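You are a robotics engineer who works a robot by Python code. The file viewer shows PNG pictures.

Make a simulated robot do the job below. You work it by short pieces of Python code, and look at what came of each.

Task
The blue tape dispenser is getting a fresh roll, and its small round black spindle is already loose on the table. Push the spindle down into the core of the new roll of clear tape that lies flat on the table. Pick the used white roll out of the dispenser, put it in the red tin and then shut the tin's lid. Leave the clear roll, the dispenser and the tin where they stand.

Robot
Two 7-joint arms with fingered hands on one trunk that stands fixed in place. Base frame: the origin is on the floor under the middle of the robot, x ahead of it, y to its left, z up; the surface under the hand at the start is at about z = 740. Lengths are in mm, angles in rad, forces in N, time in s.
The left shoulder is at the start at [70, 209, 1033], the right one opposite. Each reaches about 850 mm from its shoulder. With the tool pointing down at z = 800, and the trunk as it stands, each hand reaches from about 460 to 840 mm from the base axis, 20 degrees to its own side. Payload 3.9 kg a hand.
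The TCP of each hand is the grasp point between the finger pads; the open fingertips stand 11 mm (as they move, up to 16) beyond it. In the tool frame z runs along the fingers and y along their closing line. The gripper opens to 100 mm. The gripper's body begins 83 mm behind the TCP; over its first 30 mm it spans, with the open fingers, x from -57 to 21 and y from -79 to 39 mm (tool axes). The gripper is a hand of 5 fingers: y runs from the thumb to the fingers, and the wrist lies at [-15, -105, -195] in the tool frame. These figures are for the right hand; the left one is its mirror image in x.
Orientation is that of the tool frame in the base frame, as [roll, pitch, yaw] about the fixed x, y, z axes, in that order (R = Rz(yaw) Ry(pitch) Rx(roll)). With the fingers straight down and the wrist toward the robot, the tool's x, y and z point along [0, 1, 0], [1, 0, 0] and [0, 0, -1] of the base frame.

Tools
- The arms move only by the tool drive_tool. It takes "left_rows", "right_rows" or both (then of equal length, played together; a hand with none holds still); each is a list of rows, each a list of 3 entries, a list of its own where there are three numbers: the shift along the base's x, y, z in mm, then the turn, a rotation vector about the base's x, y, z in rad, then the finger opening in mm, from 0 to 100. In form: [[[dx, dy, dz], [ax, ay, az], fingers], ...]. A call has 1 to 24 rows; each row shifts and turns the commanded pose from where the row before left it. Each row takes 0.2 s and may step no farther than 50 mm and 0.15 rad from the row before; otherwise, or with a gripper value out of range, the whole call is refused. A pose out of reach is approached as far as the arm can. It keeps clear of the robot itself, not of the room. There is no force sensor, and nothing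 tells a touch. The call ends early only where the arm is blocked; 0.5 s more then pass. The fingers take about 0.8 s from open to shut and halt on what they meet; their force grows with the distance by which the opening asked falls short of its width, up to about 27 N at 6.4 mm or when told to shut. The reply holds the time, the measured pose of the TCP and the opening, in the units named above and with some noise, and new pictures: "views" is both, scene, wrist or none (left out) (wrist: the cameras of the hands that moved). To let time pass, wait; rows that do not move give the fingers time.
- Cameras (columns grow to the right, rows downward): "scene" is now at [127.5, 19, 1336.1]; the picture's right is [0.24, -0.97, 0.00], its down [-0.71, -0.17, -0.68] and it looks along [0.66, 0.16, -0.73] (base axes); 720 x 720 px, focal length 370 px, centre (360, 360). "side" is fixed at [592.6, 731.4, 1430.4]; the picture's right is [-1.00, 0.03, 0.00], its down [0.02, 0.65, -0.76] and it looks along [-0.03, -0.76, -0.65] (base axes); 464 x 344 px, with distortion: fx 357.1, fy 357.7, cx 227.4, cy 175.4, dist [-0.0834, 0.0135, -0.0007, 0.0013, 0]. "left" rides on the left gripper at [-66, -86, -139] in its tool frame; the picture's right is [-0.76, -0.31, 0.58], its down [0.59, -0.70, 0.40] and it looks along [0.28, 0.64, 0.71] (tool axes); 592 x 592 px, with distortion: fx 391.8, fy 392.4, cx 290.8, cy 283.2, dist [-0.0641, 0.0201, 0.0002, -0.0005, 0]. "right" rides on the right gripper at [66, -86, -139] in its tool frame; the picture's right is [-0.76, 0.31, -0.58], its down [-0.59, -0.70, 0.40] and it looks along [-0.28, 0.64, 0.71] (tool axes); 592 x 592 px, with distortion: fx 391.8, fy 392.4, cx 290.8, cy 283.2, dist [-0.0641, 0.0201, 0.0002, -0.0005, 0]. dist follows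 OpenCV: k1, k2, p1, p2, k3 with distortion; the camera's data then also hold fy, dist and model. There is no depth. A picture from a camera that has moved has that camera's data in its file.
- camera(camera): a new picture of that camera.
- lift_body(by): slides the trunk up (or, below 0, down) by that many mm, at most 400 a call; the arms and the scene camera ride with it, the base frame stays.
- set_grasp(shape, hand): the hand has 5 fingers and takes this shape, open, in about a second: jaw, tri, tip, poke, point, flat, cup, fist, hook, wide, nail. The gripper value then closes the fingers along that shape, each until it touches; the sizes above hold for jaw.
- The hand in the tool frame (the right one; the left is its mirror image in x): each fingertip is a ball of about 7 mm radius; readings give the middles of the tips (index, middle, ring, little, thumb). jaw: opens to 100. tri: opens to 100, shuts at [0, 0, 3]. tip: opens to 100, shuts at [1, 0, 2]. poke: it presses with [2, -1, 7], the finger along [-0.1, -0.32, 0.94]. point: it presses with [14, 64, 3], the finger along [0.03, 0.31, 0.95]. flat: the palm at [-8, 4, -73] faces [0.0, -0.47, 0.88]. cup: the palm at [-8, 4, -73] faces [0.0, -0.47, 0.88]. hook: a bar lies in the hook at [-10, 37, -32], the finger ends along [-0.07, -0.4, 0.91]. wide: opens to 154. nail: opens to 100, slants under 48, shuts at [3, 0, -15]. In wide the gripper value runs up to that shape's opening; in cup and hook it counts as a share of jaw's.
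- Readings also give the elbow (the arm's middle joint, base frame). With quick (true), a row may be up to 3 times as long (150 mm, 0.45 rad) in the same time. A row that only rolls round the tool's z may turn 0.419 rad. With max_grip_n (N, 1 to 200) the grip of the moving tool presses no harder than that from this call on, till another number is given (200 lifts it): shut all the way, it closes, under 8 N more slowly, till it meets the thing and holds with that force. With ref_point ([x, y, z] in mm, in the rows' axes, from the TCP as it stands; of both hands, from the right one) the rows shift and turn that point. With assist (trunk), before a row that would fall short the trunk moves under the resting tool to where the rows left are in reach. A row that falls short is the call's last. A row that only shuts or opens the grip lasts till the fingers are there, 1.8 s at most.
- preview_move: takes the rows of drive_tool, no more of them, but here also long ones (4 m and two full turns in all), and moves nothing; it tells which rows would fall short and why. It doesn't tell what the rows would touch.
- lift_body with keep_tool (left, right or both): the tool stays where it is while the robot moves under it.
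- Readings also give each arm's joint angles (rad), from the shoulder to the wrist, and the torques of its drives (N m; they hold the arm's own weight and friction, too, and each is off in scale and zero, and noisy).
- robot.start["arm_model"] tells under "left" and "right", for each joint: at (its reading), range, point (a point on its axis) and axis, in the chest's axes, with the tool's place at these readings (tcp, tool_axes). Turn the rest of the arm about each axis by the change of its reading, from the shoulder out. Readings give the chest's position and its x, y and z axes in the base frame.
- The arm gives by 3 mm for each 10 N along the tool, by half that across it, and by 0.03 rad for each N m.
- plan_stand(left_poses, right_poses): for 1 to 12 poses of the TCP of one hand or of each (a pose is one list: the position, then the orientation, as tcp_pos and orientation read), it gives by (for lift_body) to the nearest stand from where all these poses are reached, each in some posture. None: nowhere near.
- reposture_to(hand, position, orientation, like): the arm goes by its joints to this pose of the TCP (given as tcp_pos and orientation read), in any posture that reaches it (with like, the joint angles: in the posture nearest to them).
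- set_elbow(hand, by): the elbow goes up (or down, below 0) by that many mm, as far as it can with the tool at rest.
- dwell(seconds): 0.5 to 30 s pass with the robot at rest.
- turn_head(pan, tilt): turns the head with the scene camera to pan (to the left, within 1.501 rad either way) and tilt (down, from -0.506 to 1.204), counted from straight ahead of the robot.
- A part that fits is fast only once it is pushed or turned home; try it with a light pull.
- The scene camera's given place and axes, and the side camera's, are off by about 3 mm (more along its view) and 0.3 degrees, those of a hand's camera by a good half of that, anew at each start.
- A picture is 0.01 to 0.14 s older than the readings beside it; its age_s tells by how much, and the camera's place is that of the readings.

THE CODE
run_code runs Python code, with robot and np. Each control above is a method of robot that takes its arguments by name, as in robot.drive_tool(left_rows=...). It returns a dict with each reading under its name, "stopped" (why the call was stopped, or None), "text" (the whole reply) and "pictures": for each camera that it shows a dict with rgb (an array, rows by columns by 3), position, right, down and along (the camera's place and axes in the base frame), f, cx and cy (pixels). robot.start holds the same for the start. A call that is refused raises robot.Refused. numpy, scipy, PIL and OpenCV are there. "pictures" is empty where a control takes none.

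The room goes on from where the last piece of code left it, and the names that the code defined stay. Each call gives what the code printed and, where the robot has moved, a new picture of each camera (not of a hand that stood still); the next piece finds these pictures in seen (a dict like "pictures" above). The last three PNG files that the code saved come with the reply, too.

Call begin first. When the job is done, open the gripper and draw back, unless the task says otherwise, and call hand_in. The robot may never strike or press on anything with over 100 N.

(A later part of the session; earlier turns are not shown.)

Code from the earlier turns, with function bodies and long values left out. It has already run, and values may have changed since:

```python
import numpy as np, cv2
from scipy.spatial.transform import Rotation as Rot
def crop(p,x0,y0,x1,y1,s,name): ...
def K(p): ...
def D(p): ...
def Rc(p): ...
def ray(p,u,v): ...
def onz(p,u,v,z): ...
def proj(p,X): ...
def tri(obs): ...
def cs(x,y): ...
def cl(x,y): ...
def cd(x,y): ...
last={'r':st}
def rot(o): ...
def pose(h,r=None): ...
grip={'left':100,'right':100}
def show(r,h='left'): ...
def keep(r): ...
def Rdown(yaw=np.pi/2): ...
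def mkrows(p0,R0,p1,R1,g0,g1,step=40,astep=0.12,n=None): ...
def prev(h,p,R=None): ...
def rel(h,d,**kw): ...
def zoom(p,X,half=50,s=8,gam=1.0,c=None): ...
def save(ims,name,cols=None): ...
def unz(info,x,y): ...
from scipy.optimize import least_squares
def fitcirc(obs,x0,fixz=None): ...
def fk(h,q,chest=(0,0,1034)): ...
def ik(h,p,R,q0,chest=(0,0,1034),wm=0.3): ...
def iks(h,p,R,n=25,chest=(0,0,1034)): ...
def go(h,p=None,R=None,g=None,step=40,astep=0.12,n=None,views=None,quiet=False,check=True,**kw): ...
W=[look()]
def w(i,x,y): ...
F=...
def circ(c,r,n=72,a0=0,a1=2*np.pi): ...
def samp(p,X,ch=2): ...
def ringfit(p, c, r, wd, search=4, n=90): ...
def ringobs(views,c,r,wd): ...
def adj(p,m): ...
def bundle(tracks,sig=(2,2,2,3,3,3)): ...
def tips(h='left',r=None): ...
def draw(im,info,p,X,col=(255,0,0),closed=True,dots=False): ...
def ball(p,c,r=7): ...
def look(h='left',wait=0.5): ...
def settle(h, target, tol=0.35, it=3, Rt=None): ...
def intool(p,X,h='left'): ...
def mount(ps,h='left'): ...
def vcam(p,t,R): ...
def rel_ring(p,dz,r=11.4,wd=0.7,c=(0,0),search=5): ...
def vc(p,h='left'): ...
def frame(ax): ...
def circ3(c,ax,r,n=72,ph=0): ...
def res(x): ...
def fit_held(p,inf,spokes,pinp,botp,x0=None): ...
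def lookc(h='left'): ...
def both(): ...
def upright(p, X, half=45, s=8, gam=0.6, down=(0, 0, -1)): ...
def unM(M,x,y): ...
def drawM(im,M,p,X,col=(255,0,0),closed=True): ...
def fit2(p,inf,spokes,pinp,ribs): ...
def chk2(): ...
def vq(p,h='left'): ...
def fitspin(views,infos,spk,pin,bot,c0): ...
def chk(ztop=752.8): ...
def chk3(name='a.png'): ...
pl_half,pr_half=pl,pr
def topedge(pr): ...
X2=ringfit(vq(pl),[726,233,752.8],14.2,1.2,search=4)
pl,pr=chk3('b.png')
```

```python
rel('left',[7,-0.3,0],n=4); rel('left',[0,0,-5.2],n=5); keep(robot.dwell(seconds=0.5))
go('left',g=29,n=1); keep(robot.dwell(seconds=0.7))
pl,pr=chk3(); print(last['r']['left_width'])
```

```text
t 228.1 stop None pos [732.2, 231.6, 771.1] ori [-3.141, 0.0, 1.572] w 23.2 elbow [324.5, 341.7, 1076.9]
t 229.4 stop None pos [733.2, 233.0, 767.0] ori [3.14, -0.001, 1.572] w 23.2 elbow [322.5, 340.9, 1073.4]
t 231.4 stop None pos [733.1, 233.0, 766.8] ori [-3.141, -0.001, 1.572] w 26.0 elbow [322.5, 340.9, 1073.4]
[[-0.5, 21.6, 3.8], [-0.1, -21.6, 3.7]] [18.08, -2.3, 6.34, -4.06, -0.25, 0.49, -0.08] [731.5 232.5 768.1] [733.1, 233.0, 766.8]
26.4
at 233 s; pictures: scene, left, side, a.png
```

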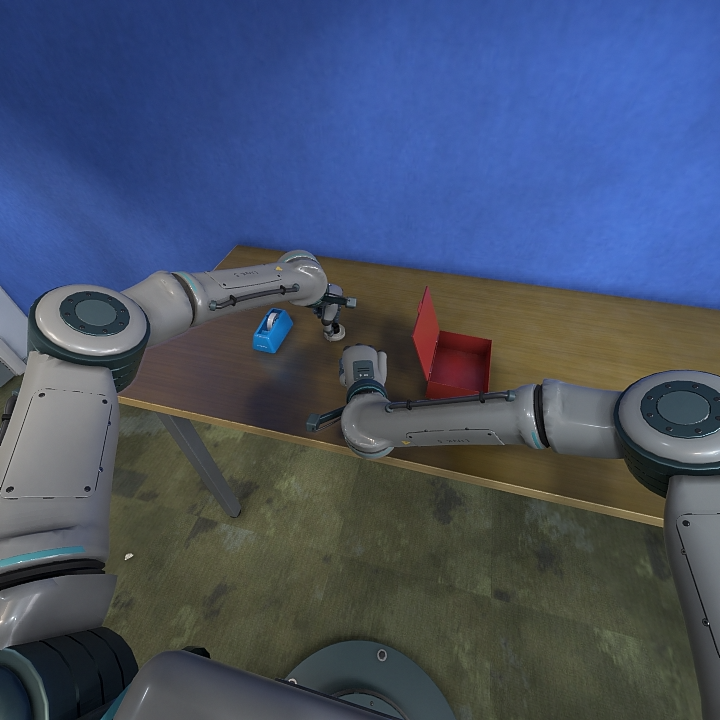

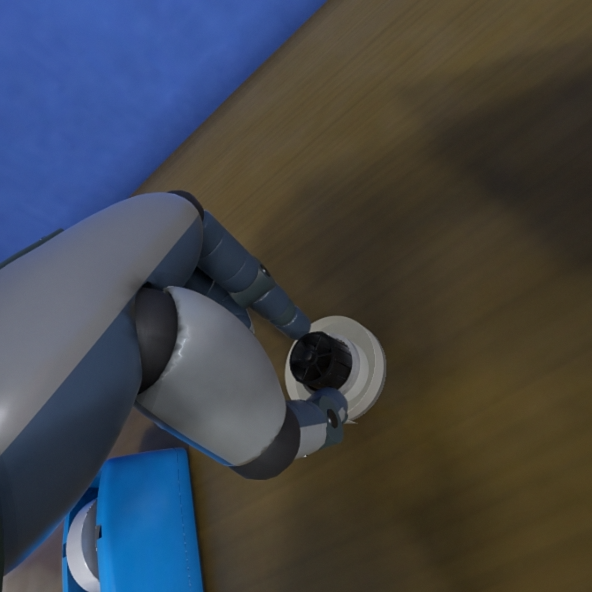

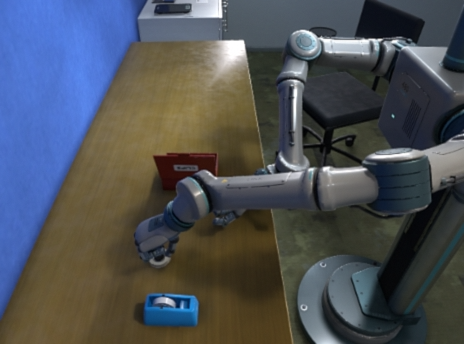

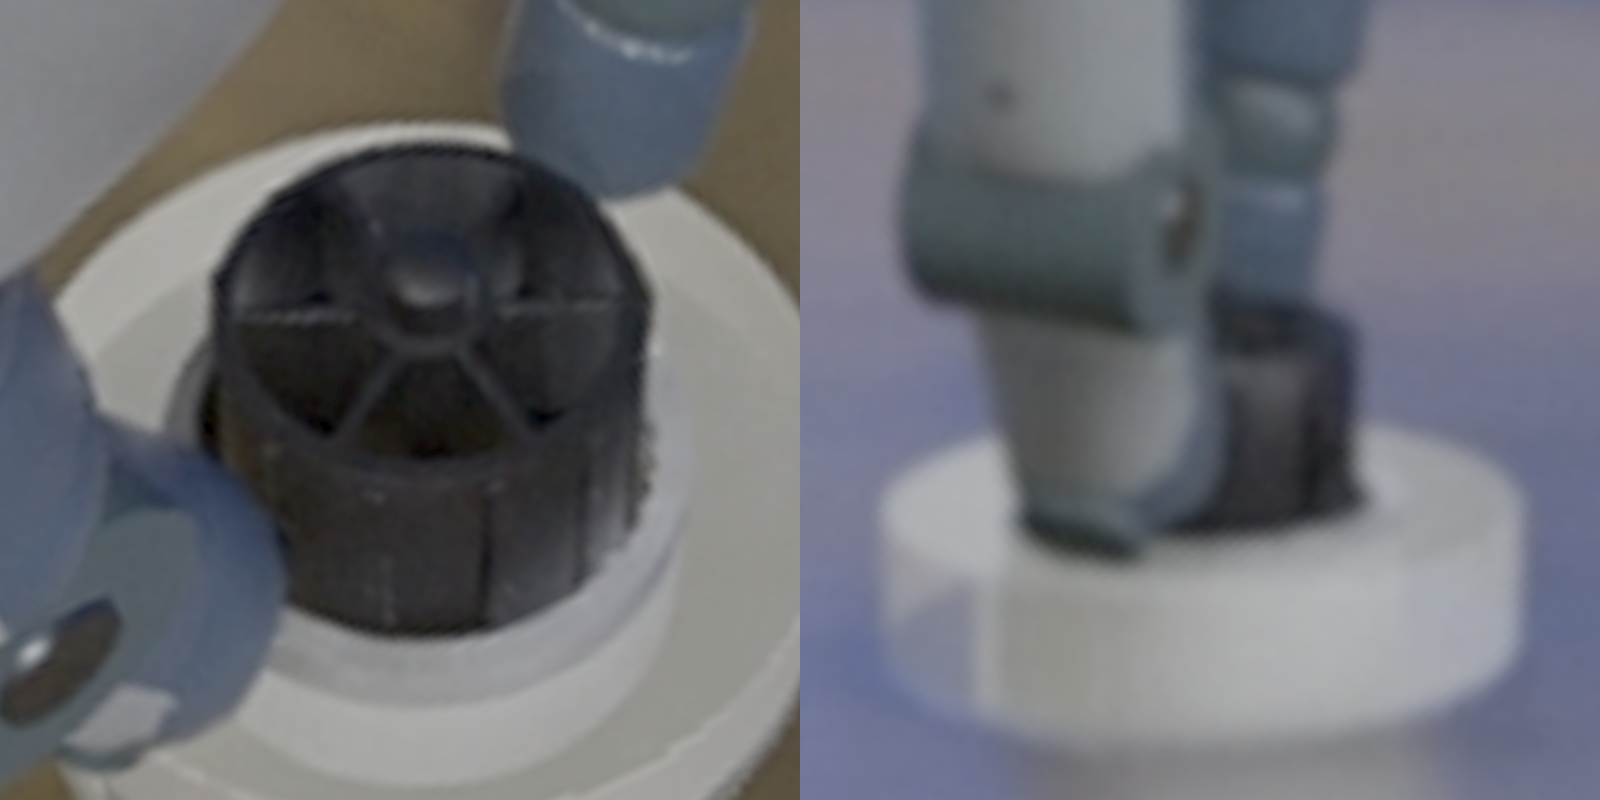

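```python
go('left',g=44,n=1); rel('left',[0,0,35],step=8)
go('left',[735,250,810],g=90)
pl,pr=chk3('a.png')
X2=ringfit(vq(pl),[733,232,752.8],14.2,1.2,search=4);print(X2)
for z in (765,766,767,768): print(ringfit(vq(pl),[733,232,z],11.0,0.7,search=4))
save([upright(p,[732,231,754],36,11,1.0)[0] for p in (pr_half,pr)],'b.png')
```

```text
t 233.3 stop None pos [733.1, 233.0, 766.8] ori [-3.141, -0.001, 1.572] w 42.8 elbow [322.5, 340.9, 1073.4]
t 234.7 stop None pos [731.9, 232.0, 801.9] ori [3.14, -0.001, 1.572] w 42.9 elbow [318.2, 345.6, 1090.4]
t 235.4 stop None pos [734.1, 249.8, 809.1] ori [3.14, 0.0, 1.572] w 89.0 elbow [314.3, 354.7, 1085.4]
[[0.1, 51.1, 0.6], [-1.1, -53.7, 3.4]] [18.06, -3.24, 6.57, -4.11, -0.21, 0.5, -0.05] [735. 250. 810.] [734.6, 248.9, 808.3]
(array([733.3 , 229.55, 752.8 ]), np.float64(39.3618655742769))
(array([734.5 , 231.95, 765.  ]), np.float64(14.506340571517367))
(array([734. , 231.6, 766. ]), np.float64(14.82091615449833))
(array([733.6, 231.3, 767. ]), np.float64(15.052873086312674))
(array([733., 231., 768.]), np.float64(15.430921026711454))
at 236 s; pictures: scene, left, side, a.png, b.png
```

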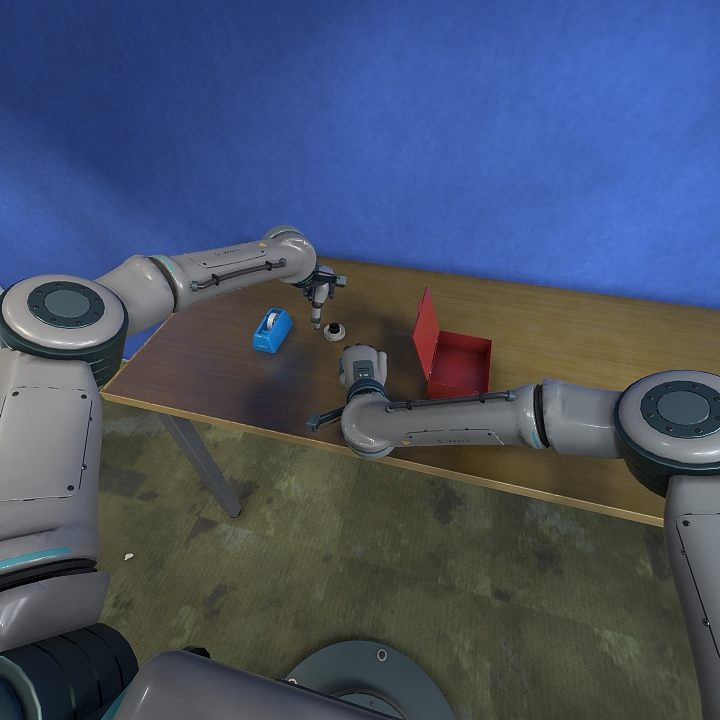

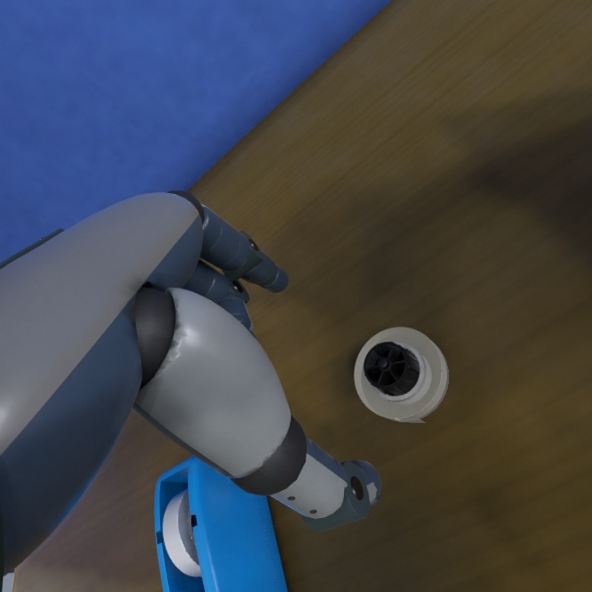

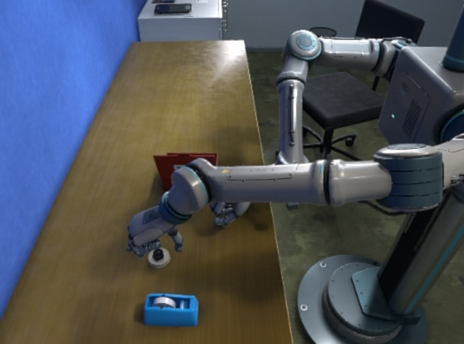

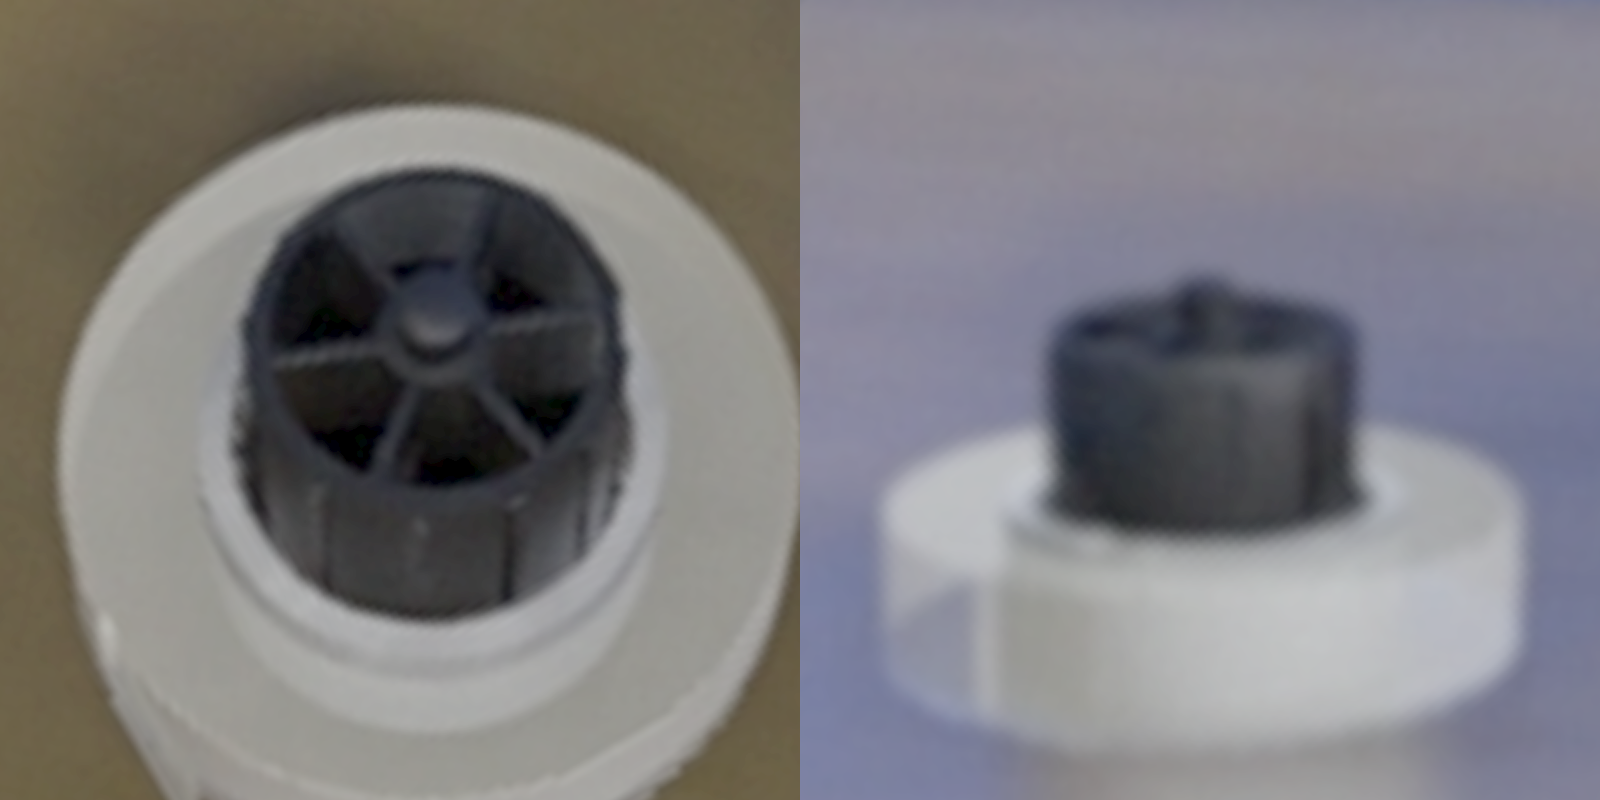

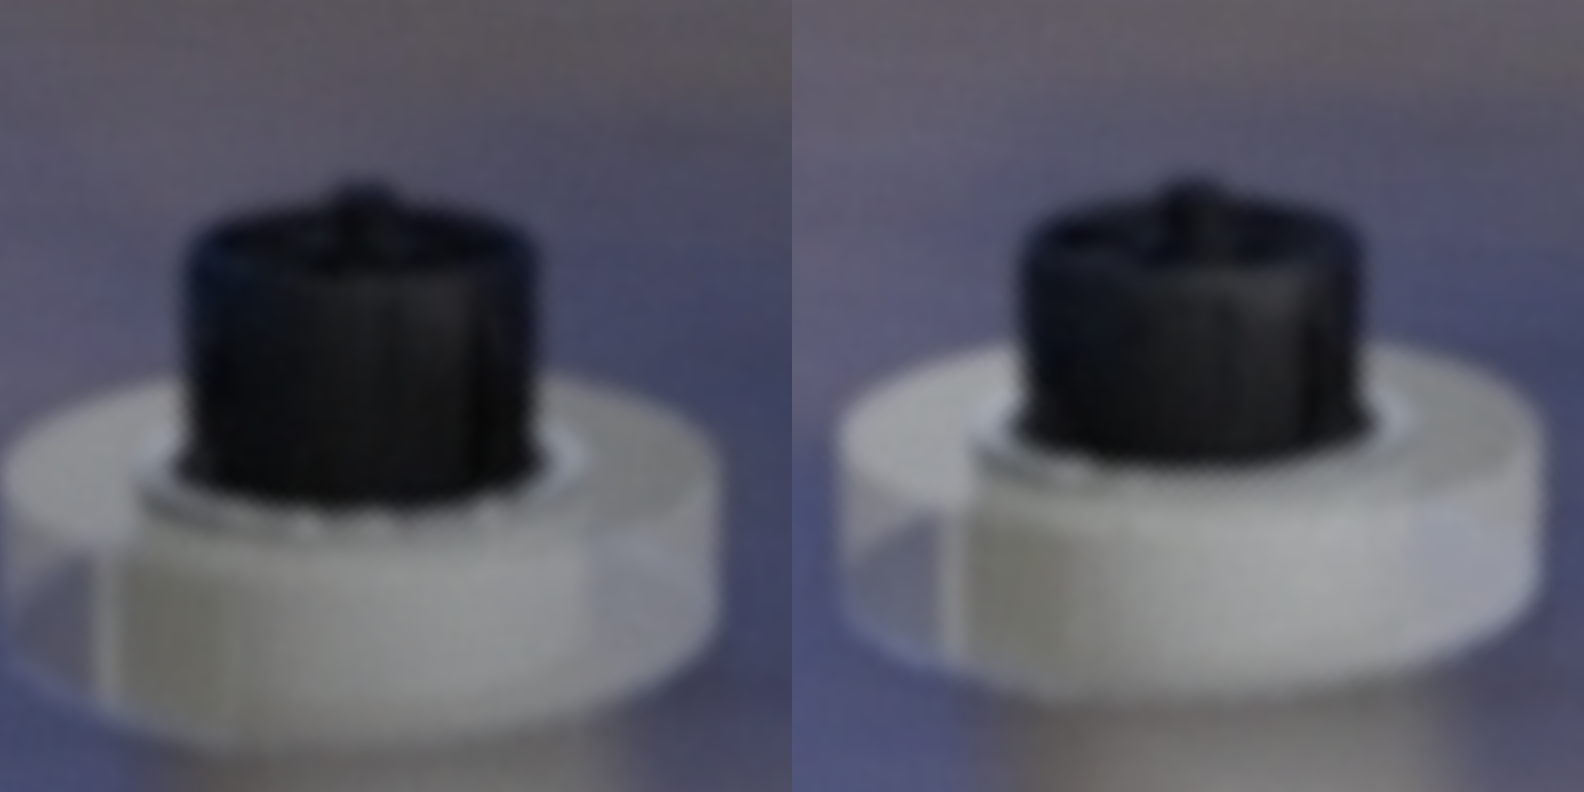

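```python
go('left',[720,380,860],g=100)
RV3=Rot.from_euler('z',0.75)*Rot.from_euler('y',-0.6)*Rdown()
go('right',[590,200,790],step=15)
go('right',[590,265,790],RV3,step=15)
go('left',[700,375,840]); pl,pr=both(); W2=[pl]
save([upright(pr,[704,362,775],75,8,0.8)[0]],'a.png')
print(pr['position'])
```

```text
t 237.1 stop None pos [719.6, 380.0, 858.6] ori [3.14, 0.0, 1.57] w 99.6 elbow [277.8, 401.6, 1091.5]
t 238.2 stop None pos [590.6, 200.2, 789.8] ori [2.539, -0.003, 1.875] w 0.0 elbow [356.0, -163.7, 1058.2]
t 239.6 stop None pos [589.9, 265.0, 788.4] ori [2.544, 0.003, 2.321] w 0.0 elbow [359.5, -170.0, 1029.7]
t 240.2 stop None pos [699.9, 375.2, 838.9] ori [3.139, -0.001, 1.574] w 99.6 elbow [262.3, 416.9, 1098.9]
[434.9 210.6 855.8]
at 241 s; pictures: scene, right, left, side, a.png
```

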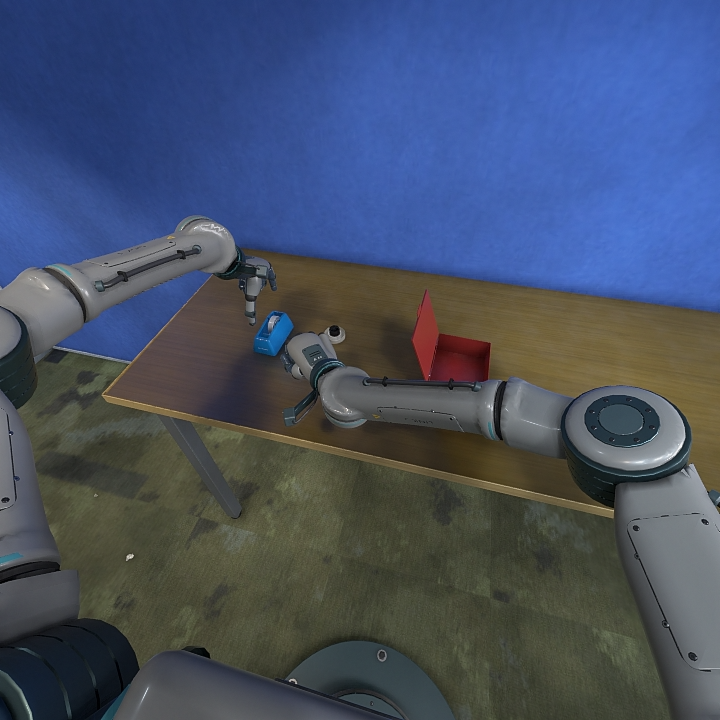

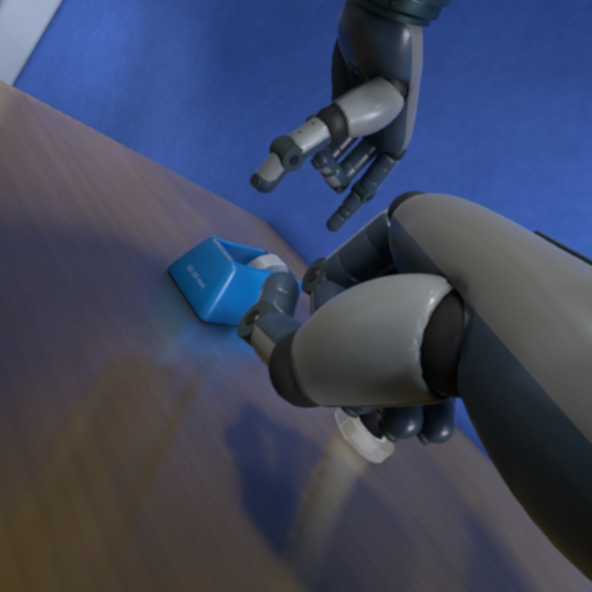

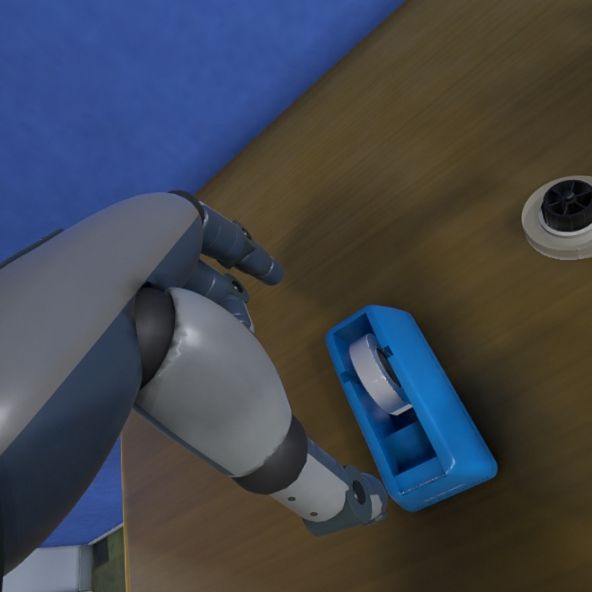

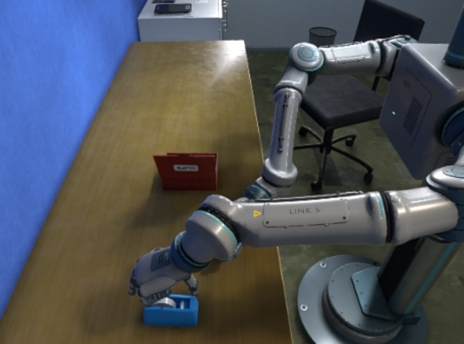

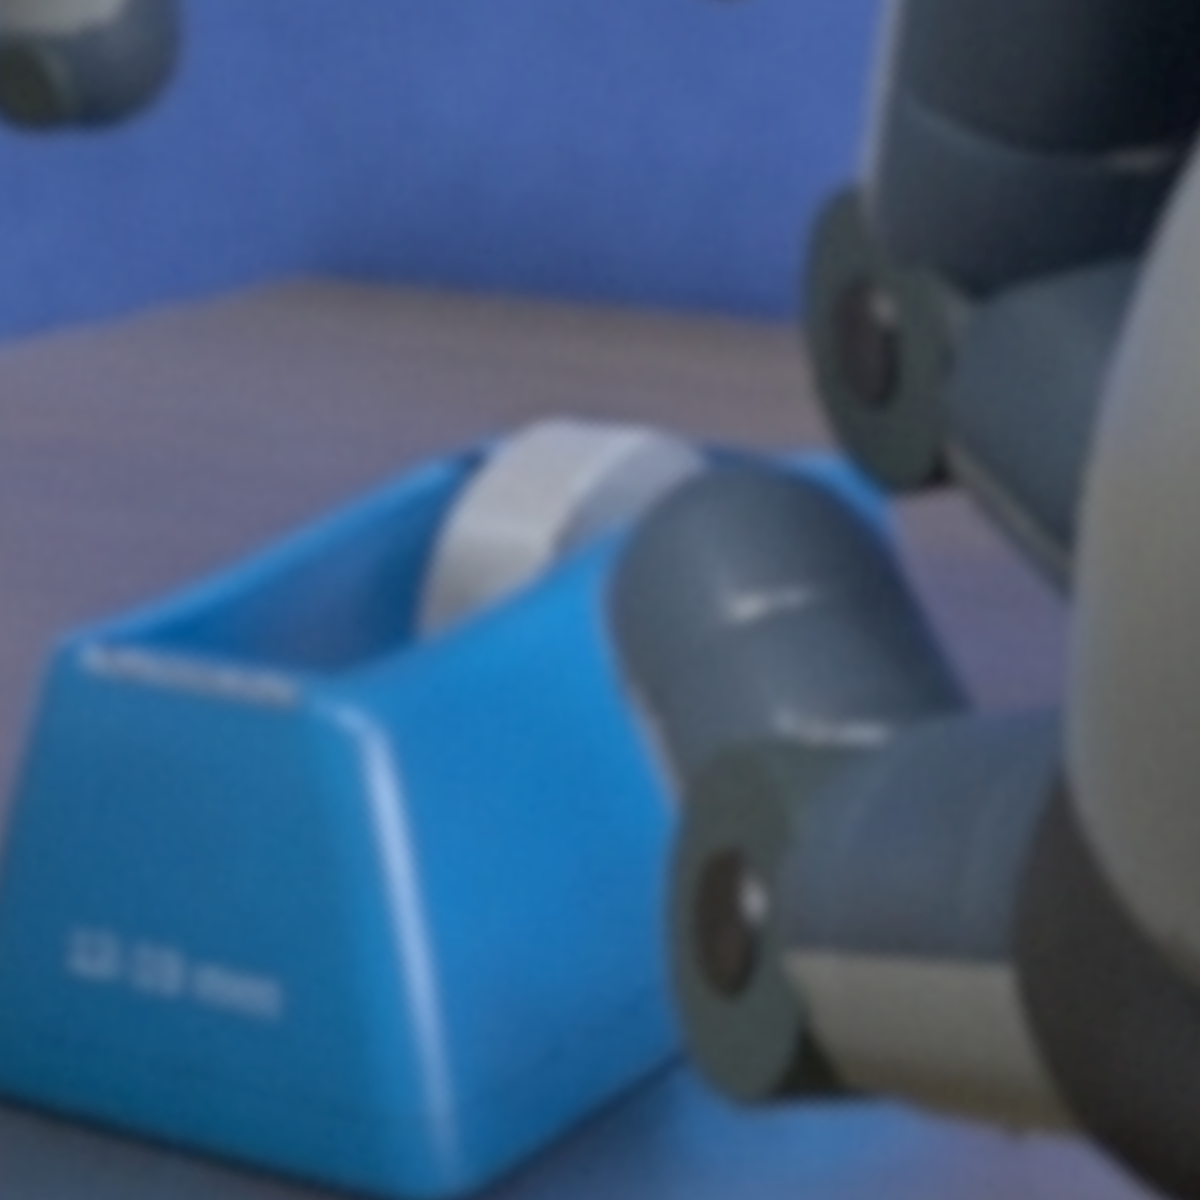

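```python
RV3=Rot.from_euler('z',0.5)*Rot.from_euler('y',-0.6)*Rdown()
go('right',[585,255,778],RV3,step=15)
go('left',[740,330,835],Rdown(np.pi/2+0.6)); W2.append(lookc())
go('left',[750,400,835],Rdown(np.pi/2+0.6)); W2.append(lookc())
pr=robot.camera(camera='right')['pictures']['right']; PR1=pr
DS=[704,363,778]
ZW=[upright(vq(p),DS,75,5,0.8) for p in W2]+[upright(pr,DS,50,7.5,0.8) if False else upright(pr,DS,75,5,0.8)]
save([z[0] for z in ZW],'a.png',2)
```

```text
t 241.7 stop None pos [587.6, 254.4, 777.2] ori [2.543, -0.004, 2.074] w 0.0 elbow [355.4, -146.7, 1035.1]
t 243.1 stop None pos [741.2, 328.5, 833.4] ori [-3.135, 0.002, 2.174] w 99.6 elbow [319.9, 328.9, 1114.9]
t 244.4 stop None pos [749.2, 398.1, 833.5] ori [-3.134, 0.004, 2.17] w 99.6 elbow [322.5, 338.3, 1090.1]
at 245 s; pictures: scene, right, left, side, a.png
```

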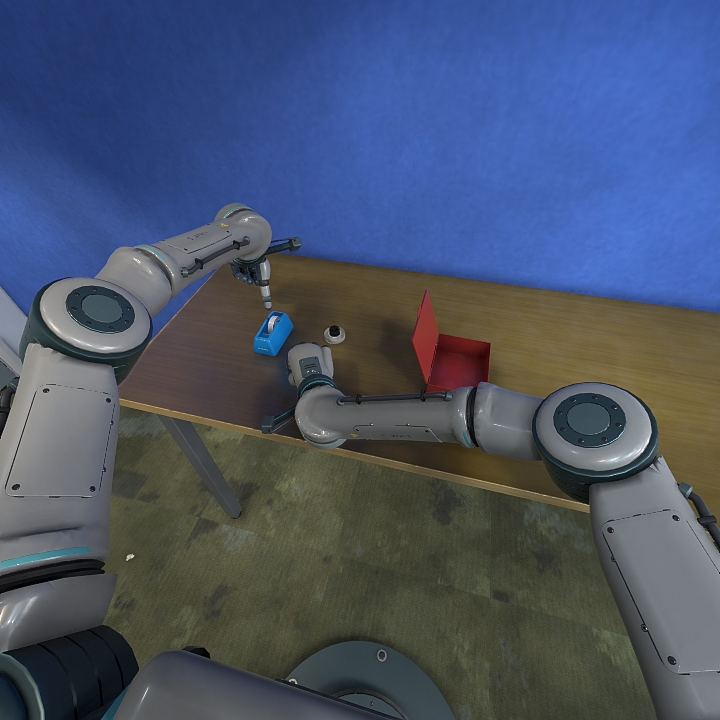

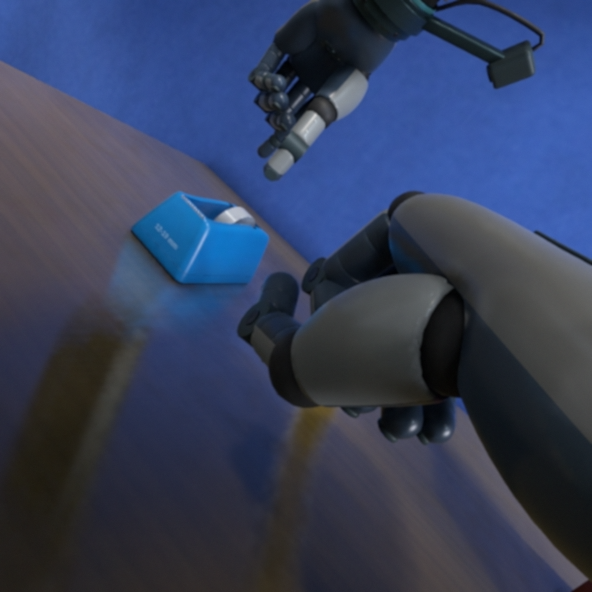

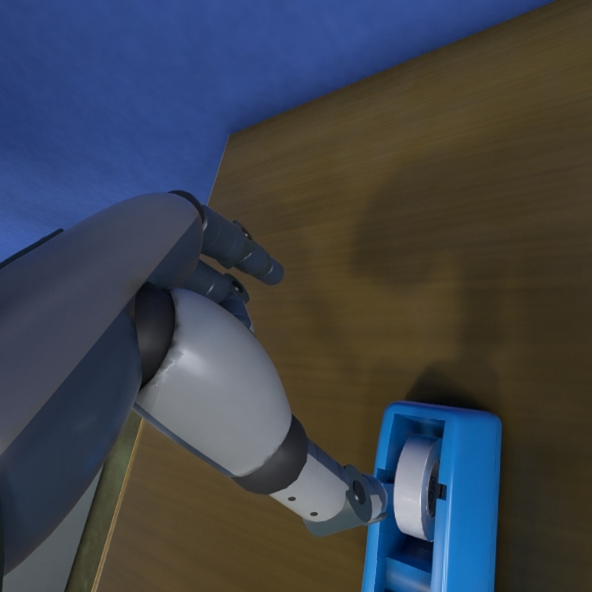

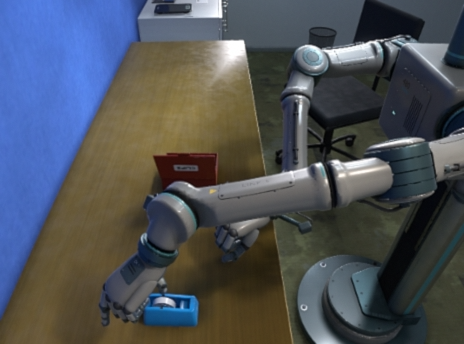

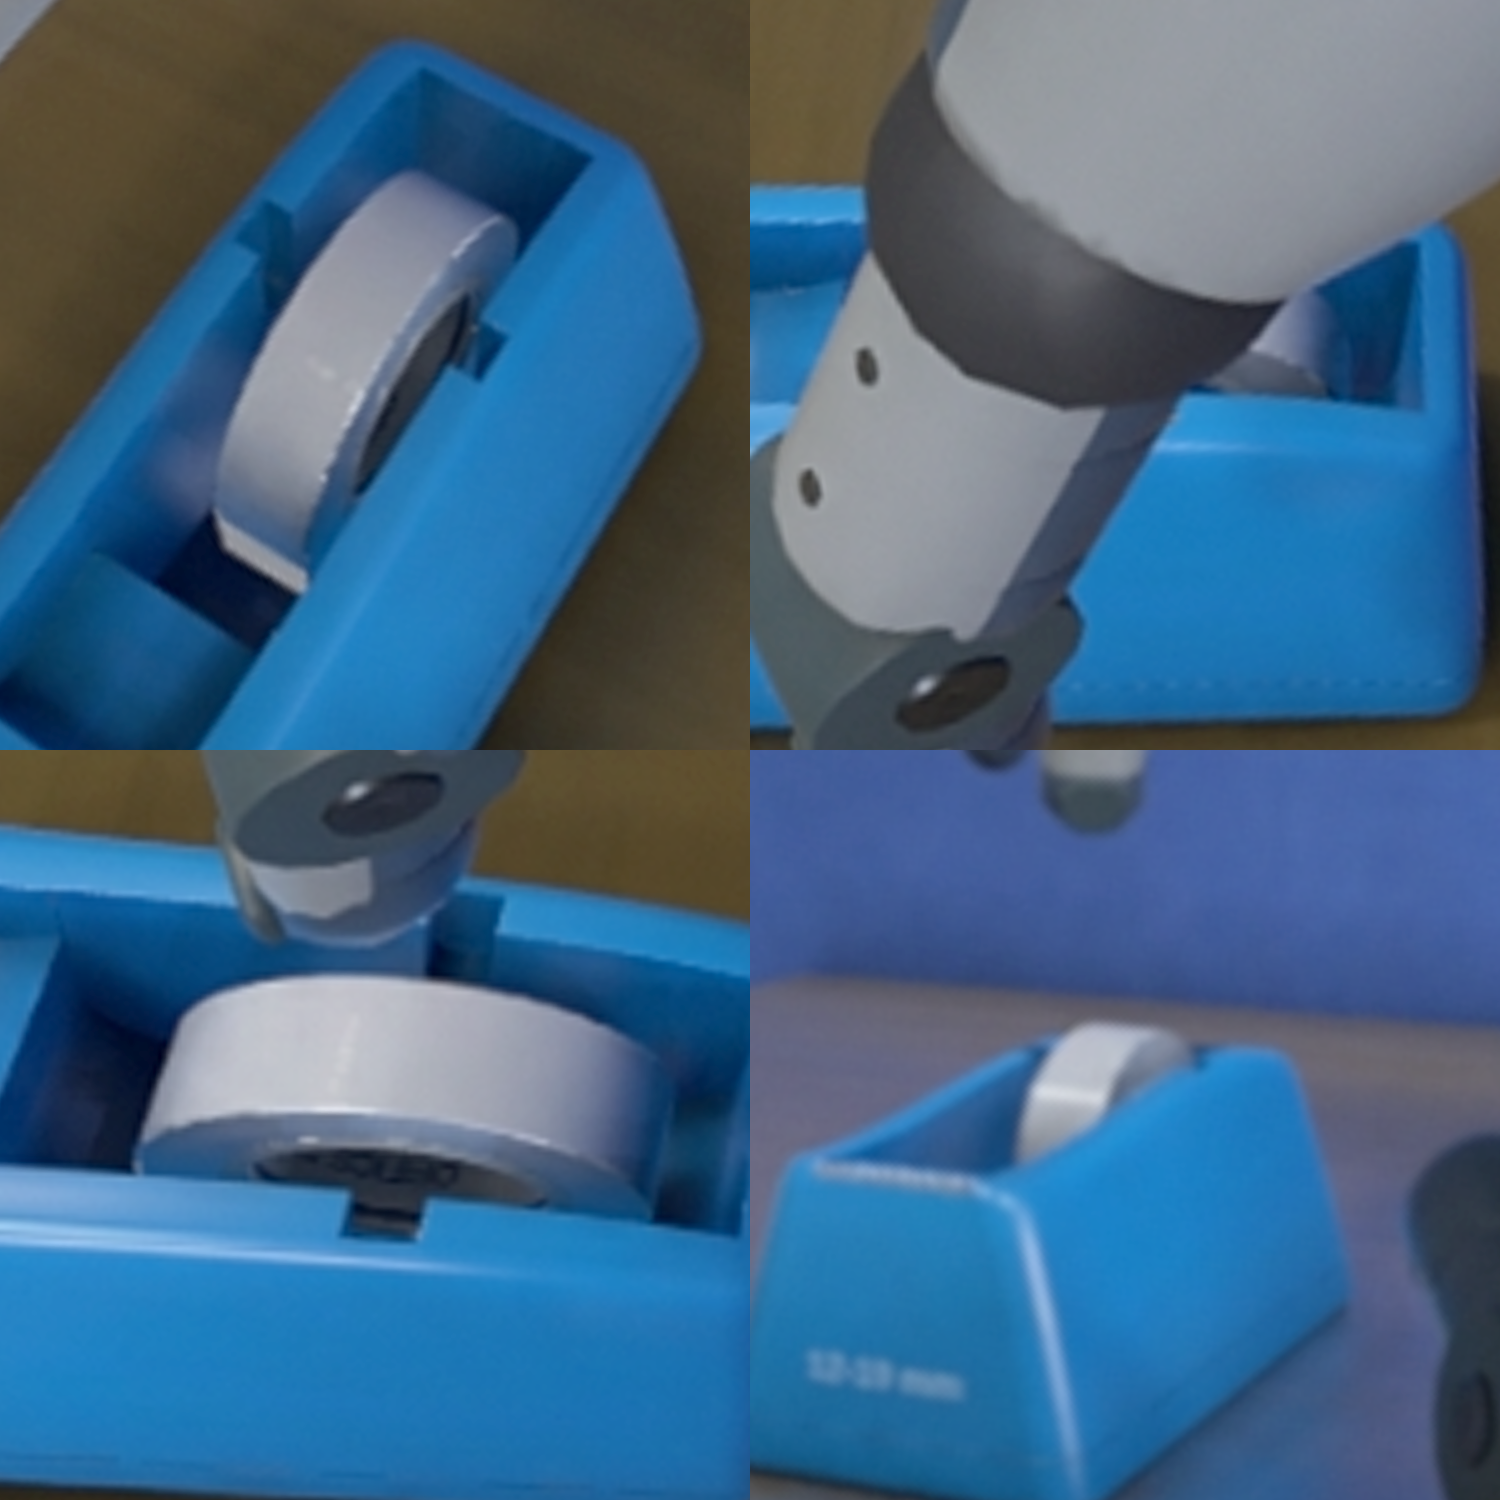

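```python
Wc=[]
for p in W:
    q=dict(p);q['position']=p['position']+[2.1,2.0,0.2];Wc.append(q)
W2q=[vq(p) for p in W2]
def z0(x,y): return (W2q[0],*unM(ZW[0][1],x,y))
def z2(x,y): return (W2q[2],*unM(ZW[2][1],x,y-750))
def z1(x,y): return (W2q[1],*unM(ZW[1][1],x-750,y))
def z3(x,y): return (PR1,*unM(ZW[3][1],x-750,y-750))
def wc(i,x,y): return (Wc[i],*w(i,x,y)[1:])
near=[z0(*a) for a in [(497,217),(455,255),(400,335),(355,405),(330,470)]]+[z2(*a) for a in [(160,1135),(230,1117),(330,1110),(430,1118),(540,1143),(610,1177)]]+[wc(2,*a) for a in [(343,950),(385,1015),(425,1072),(475,1145)]]+[wc(0,*a) for a in [(353,250),(385,310),(420,368),(455,415)]]
far=[z0(*a) for a in [(400,172),(345,228),(290,305),(245,390),(220,460)]]+[z2(*a) for a in [(185,1018),(250,987),(350,974),(460,985),(560,1012),(630,1045)]]+[wc(2,*a) for a in [(280,992),(320,1055),(365,1120),(410,1185)]]+[wc(0,*a) for a in [(297,285),(322,340),(355,395),(395,448)]]
def rimpts(x,sgn,n=720):
    ax=np.array([-np.sin(x[5]),np.cos(x[5]),x[6]]);ax/=np.linalg.norm(ax);a=np.array([np.cos(x[5]),np.sin(x[5]),0]);b=np.cross(a,ax)
    t=np.linspace(-0.4,np.pi+0.4,n);return x[:3]+sgn*x[4]*ax+x[3]*(np.outer(np.cos(t),a)+np.outer(np.sin(t),b))
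def cd_(p,u,v,X):
    U=proj(p,X);d=U-[u,v];k=min(np.argmin((d**2).sum(1)),len(U)-2);t=U[k+1]-U[k];t/=np.linalg.norm(t);return d[k,0]*t[1]-d[k,1]*t[0]
def res(x): return [cd_(*o,rimpts(x,-1)) for o in near]+[cd_(*o,rimpts(x,1)) for o in far]+[x[6]*30]
s=least_squares(res,[705,364,770,23,6,-0.05,0]); WR=s.x; print(WR,np.std(s.fun),'top',WR[2]+WR[3])
G2={'pocket far L':[z0(422,68)],'pocket far R':[z0(592,156),z1(1423,410)],'notch R outer far':[z0(505,340),z2(417,1241)],'notch R outer near':[z0(481,380),z2(338,1235)],'notch L outer far':[z0(267,202),z2(504,897)],'notch L outer near':[z0(237,241)]}
DP={}
for k in F:
    o=[(Wc[[id(a) for a in W].index(id(p))],u,v) for p,u,v in F[k]]+G2.get(k,[]); DP[k]=tri(o)[0]; print(k,tri(o))
ims=[]
for q,(im,M) in zip(W2q+[PR1],ZW):
    im=im.copy();drawM(im,M,q,rimpts(WR,-1),closed=False);drawM(im,M,q,rimpts(WR,1),(0,255,0),closed=False)
    drawM(im,M,q,[DP[k] for k in ['notch L outer near','notch L outer far','pocket far L','pocket far R','notch R outer far','notch R outer near']],(255,255,0),closed=False);ims.append(im)
save(ims,'a.png',2)
```

```text
[707.56 363.54 775.22  21.67   5.76  -0.06  -0.  ] 0.7724457039395541 top 796.8911664218697
pocket far L (array([736.5, 375.2, 784.7]), [0.2, 0.8, 0.7, 0.6, 1.9])
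pocket far R (array([734.8, 351.7, 786. ]), [0.4, 1.1, 0.8, 1.1, 1.8, 1.0])
notch R outer far (array([709. , 349.2, 788. ]), [0.6, 0.6, 1.3, 0.7, 1.4, 1.3])
notch R outer near (array([703.3, 349.4, 788.1]), [0.5, 0.8, 1.1, 0.5, 1.4, 1.1])
notch L outer far (array([710.6, 380.6, 787.8]), [0.4, 0.7, 1.1, 0.9, 1.2, 1.3])
notch L outer near (array([704.4, 380.4, 788.5]), [0.2, 0.7, 0.6, 0.7, 1.4])
ledge L (array([653.2, 378.4, 781.7]), [0.9, 0.2, 0.3, 0.6])
ledge R (array([652. , 356.1, 780.8]), [0.7, 0.4, 1.1, 0.6])
cutter L (array([644.4, 379.3, 783.7]), [0.1, 0.1])
cutter R (array([644.1, 356. , 780.6]), [0.1, 0.2, 0.1])
tab L (array([684.7, 370.6, 758.1]), [0.5, 0.5, 0.8, 0.3])
tab R (array([684.3, 359.3, 757.6]), [0.4, 0.7, 0.8, 0.3])
at 245 s; pictures: a.png
```

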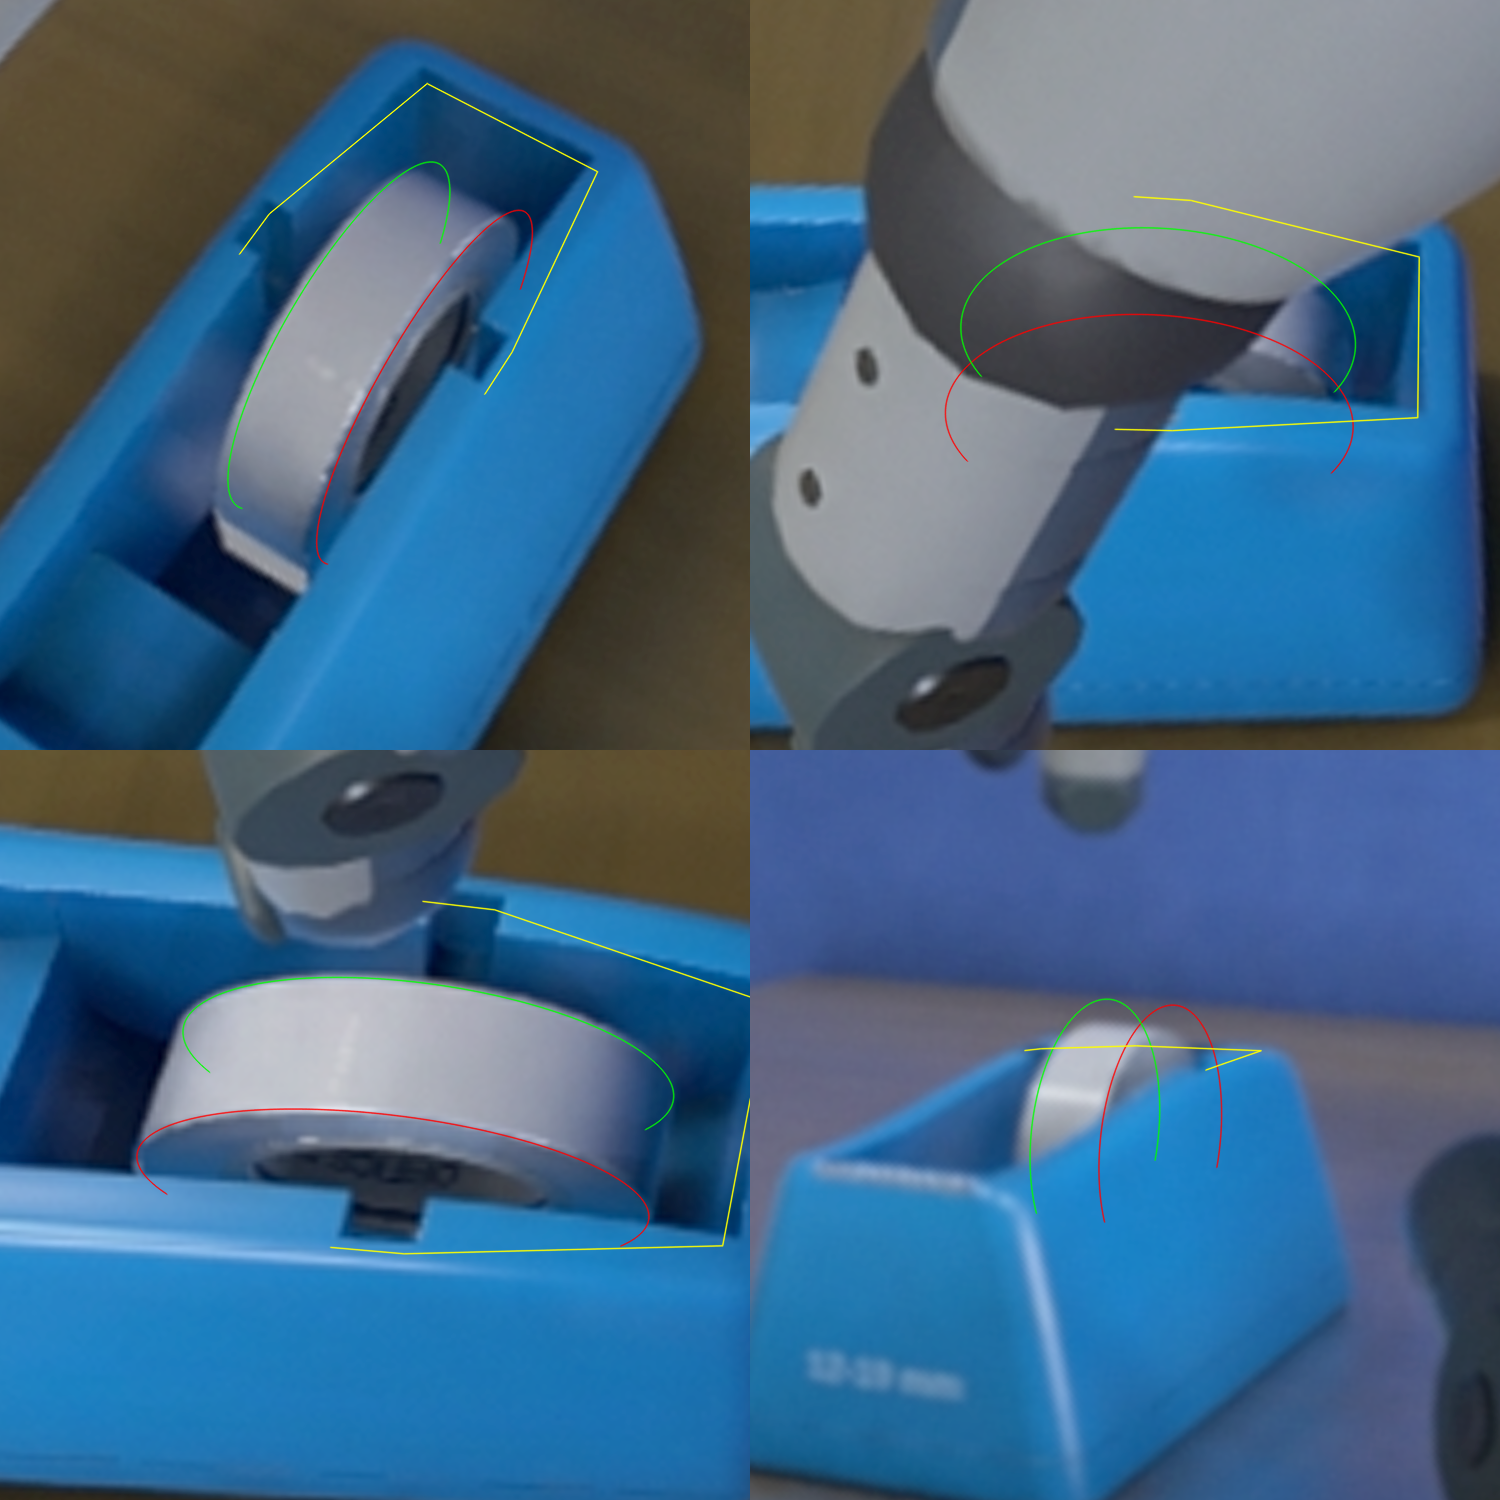

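```python
near+= [z3(*a) for a in [(1107,1105),(1122,1063),(1185,1045)]]; far+=[z3(*a) for a in [(1017,1140),(1030,1090),(1058,1047)]]
tops=[z3(1120,1023)]
views=Wc+W2q+[PR1]; vid={id(v):i for i,v in enumerate(views)}
keys=[k for k in F if not k.startswith('cutter')]
tr={k:[(Wc[[id(a) for a in W].index(id(p))],u,v) for p,u,v in F[k]]+G2.get(k,[]) for k in keys}
tr['notch R outer far']+= [z3(1209,1066)]; tr['notch R outer near']+=[z3(1196,1070)]
def sh(p,x):
    q=dict(p);i=vid[id(p)];q['position']=p['position']+x[7+3*len(keys)+3*i:][:3];return q
def res(x):
    o=[cd_(sh(p,x),u,v,rimpts(x,-1,300)) for p,u,v in near]+[cd_(sh(p,x),u,v,rimpts(x,1,300)) for p,u,v in far]+[x[6]*30]
    p,u,v=tops[0];M=ZW[3][1];U=proj(sh(p,x),(rimpts(x,1,300)+rimpts(x,-1,300))/2)@M[:,:2].T+M[:,2];o.append((U[:,1].min()-273)/5*2)
    for j,k in enumerate(keys):
        for p,u,v in tr[k]: o+=list(proj(sh(p,x),x[7+3*j:10+3*j])[0]-[u,v])
    sg=np.repeat([2,2,2,2,0.8,1.2,1.2,4],3)
    return np.r_[o,x[7+3*len(keys):]/sg*0.4]
s=least_squares(res,np.r_[707,364,770,23,6,-0.05,0,np.ravel([DP[k] for k in keys]),np.zeros(3*len(views))],max_nfev=30)
x=s.x;WR=x[:7];print(WR,'top',WR[2]+WR[3],np.std(s.fun))
for j,k in enumerate(keys): DP[k]=x[7+3*j:10+3*j]; print(k,DP[k])
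print(x[7+3*len(keys):].reshape(-1,3)); PR1off=x[-3:]
ims=[]
for q,(im,M) in zip(W2q+[PR1],ZW):
    q=sh(q,x);im=im.copy();drawM(im,M,q,rimpts(WR,-1),closed=False);drawM(im,M,q,rimpts(WR,1),(0,255,0),closed=False)
    drawM(im,M,q,[DP[k] for k in ['notch L outer near','notch L outer far','pocket far L','pocket far R','notch R outer far','notch R outer near']],(255,255,0),closed=False);ims.append(im)
save(ims,'a.png',2)
```

```text
[707.51 364.64 771.15  21.95   5.87  -0.06  -0.  ] top 793.0977596927738 0.4862252453098023
pocket far L [736.93 375.83 785.37]
pocket far R [735.32 352.19 786.39]
notch R outer far [709.54 349.7  788.32]
notch R outer near [703.76 349.85 788.61]
notch L outer far [710.98 381.04 788.51]
notch L outer near [704.93 381.02 789.14]
ledge L [654.   379.27 782.74]
ledge R [652.65 356.85 782.1 ]
tab L [685.32 371.34 759.43]
tab R [684.99 360.07 758.79]
[[ 0.29  0.87  0.57]
 [ 0.69  0.48  1.3 ]
 [ 1.22  1.16 -0.07]
 [ 1.11  0.86  0.7 ]
 [-0.48 -0.44 -0.07]
 [-0.09 -0.13 -0.1 ]
 [-0.1  -0.04 -0.65]
 [ 0.9  -0.57  0.11]]
at 245 s; pictures: a.png
```

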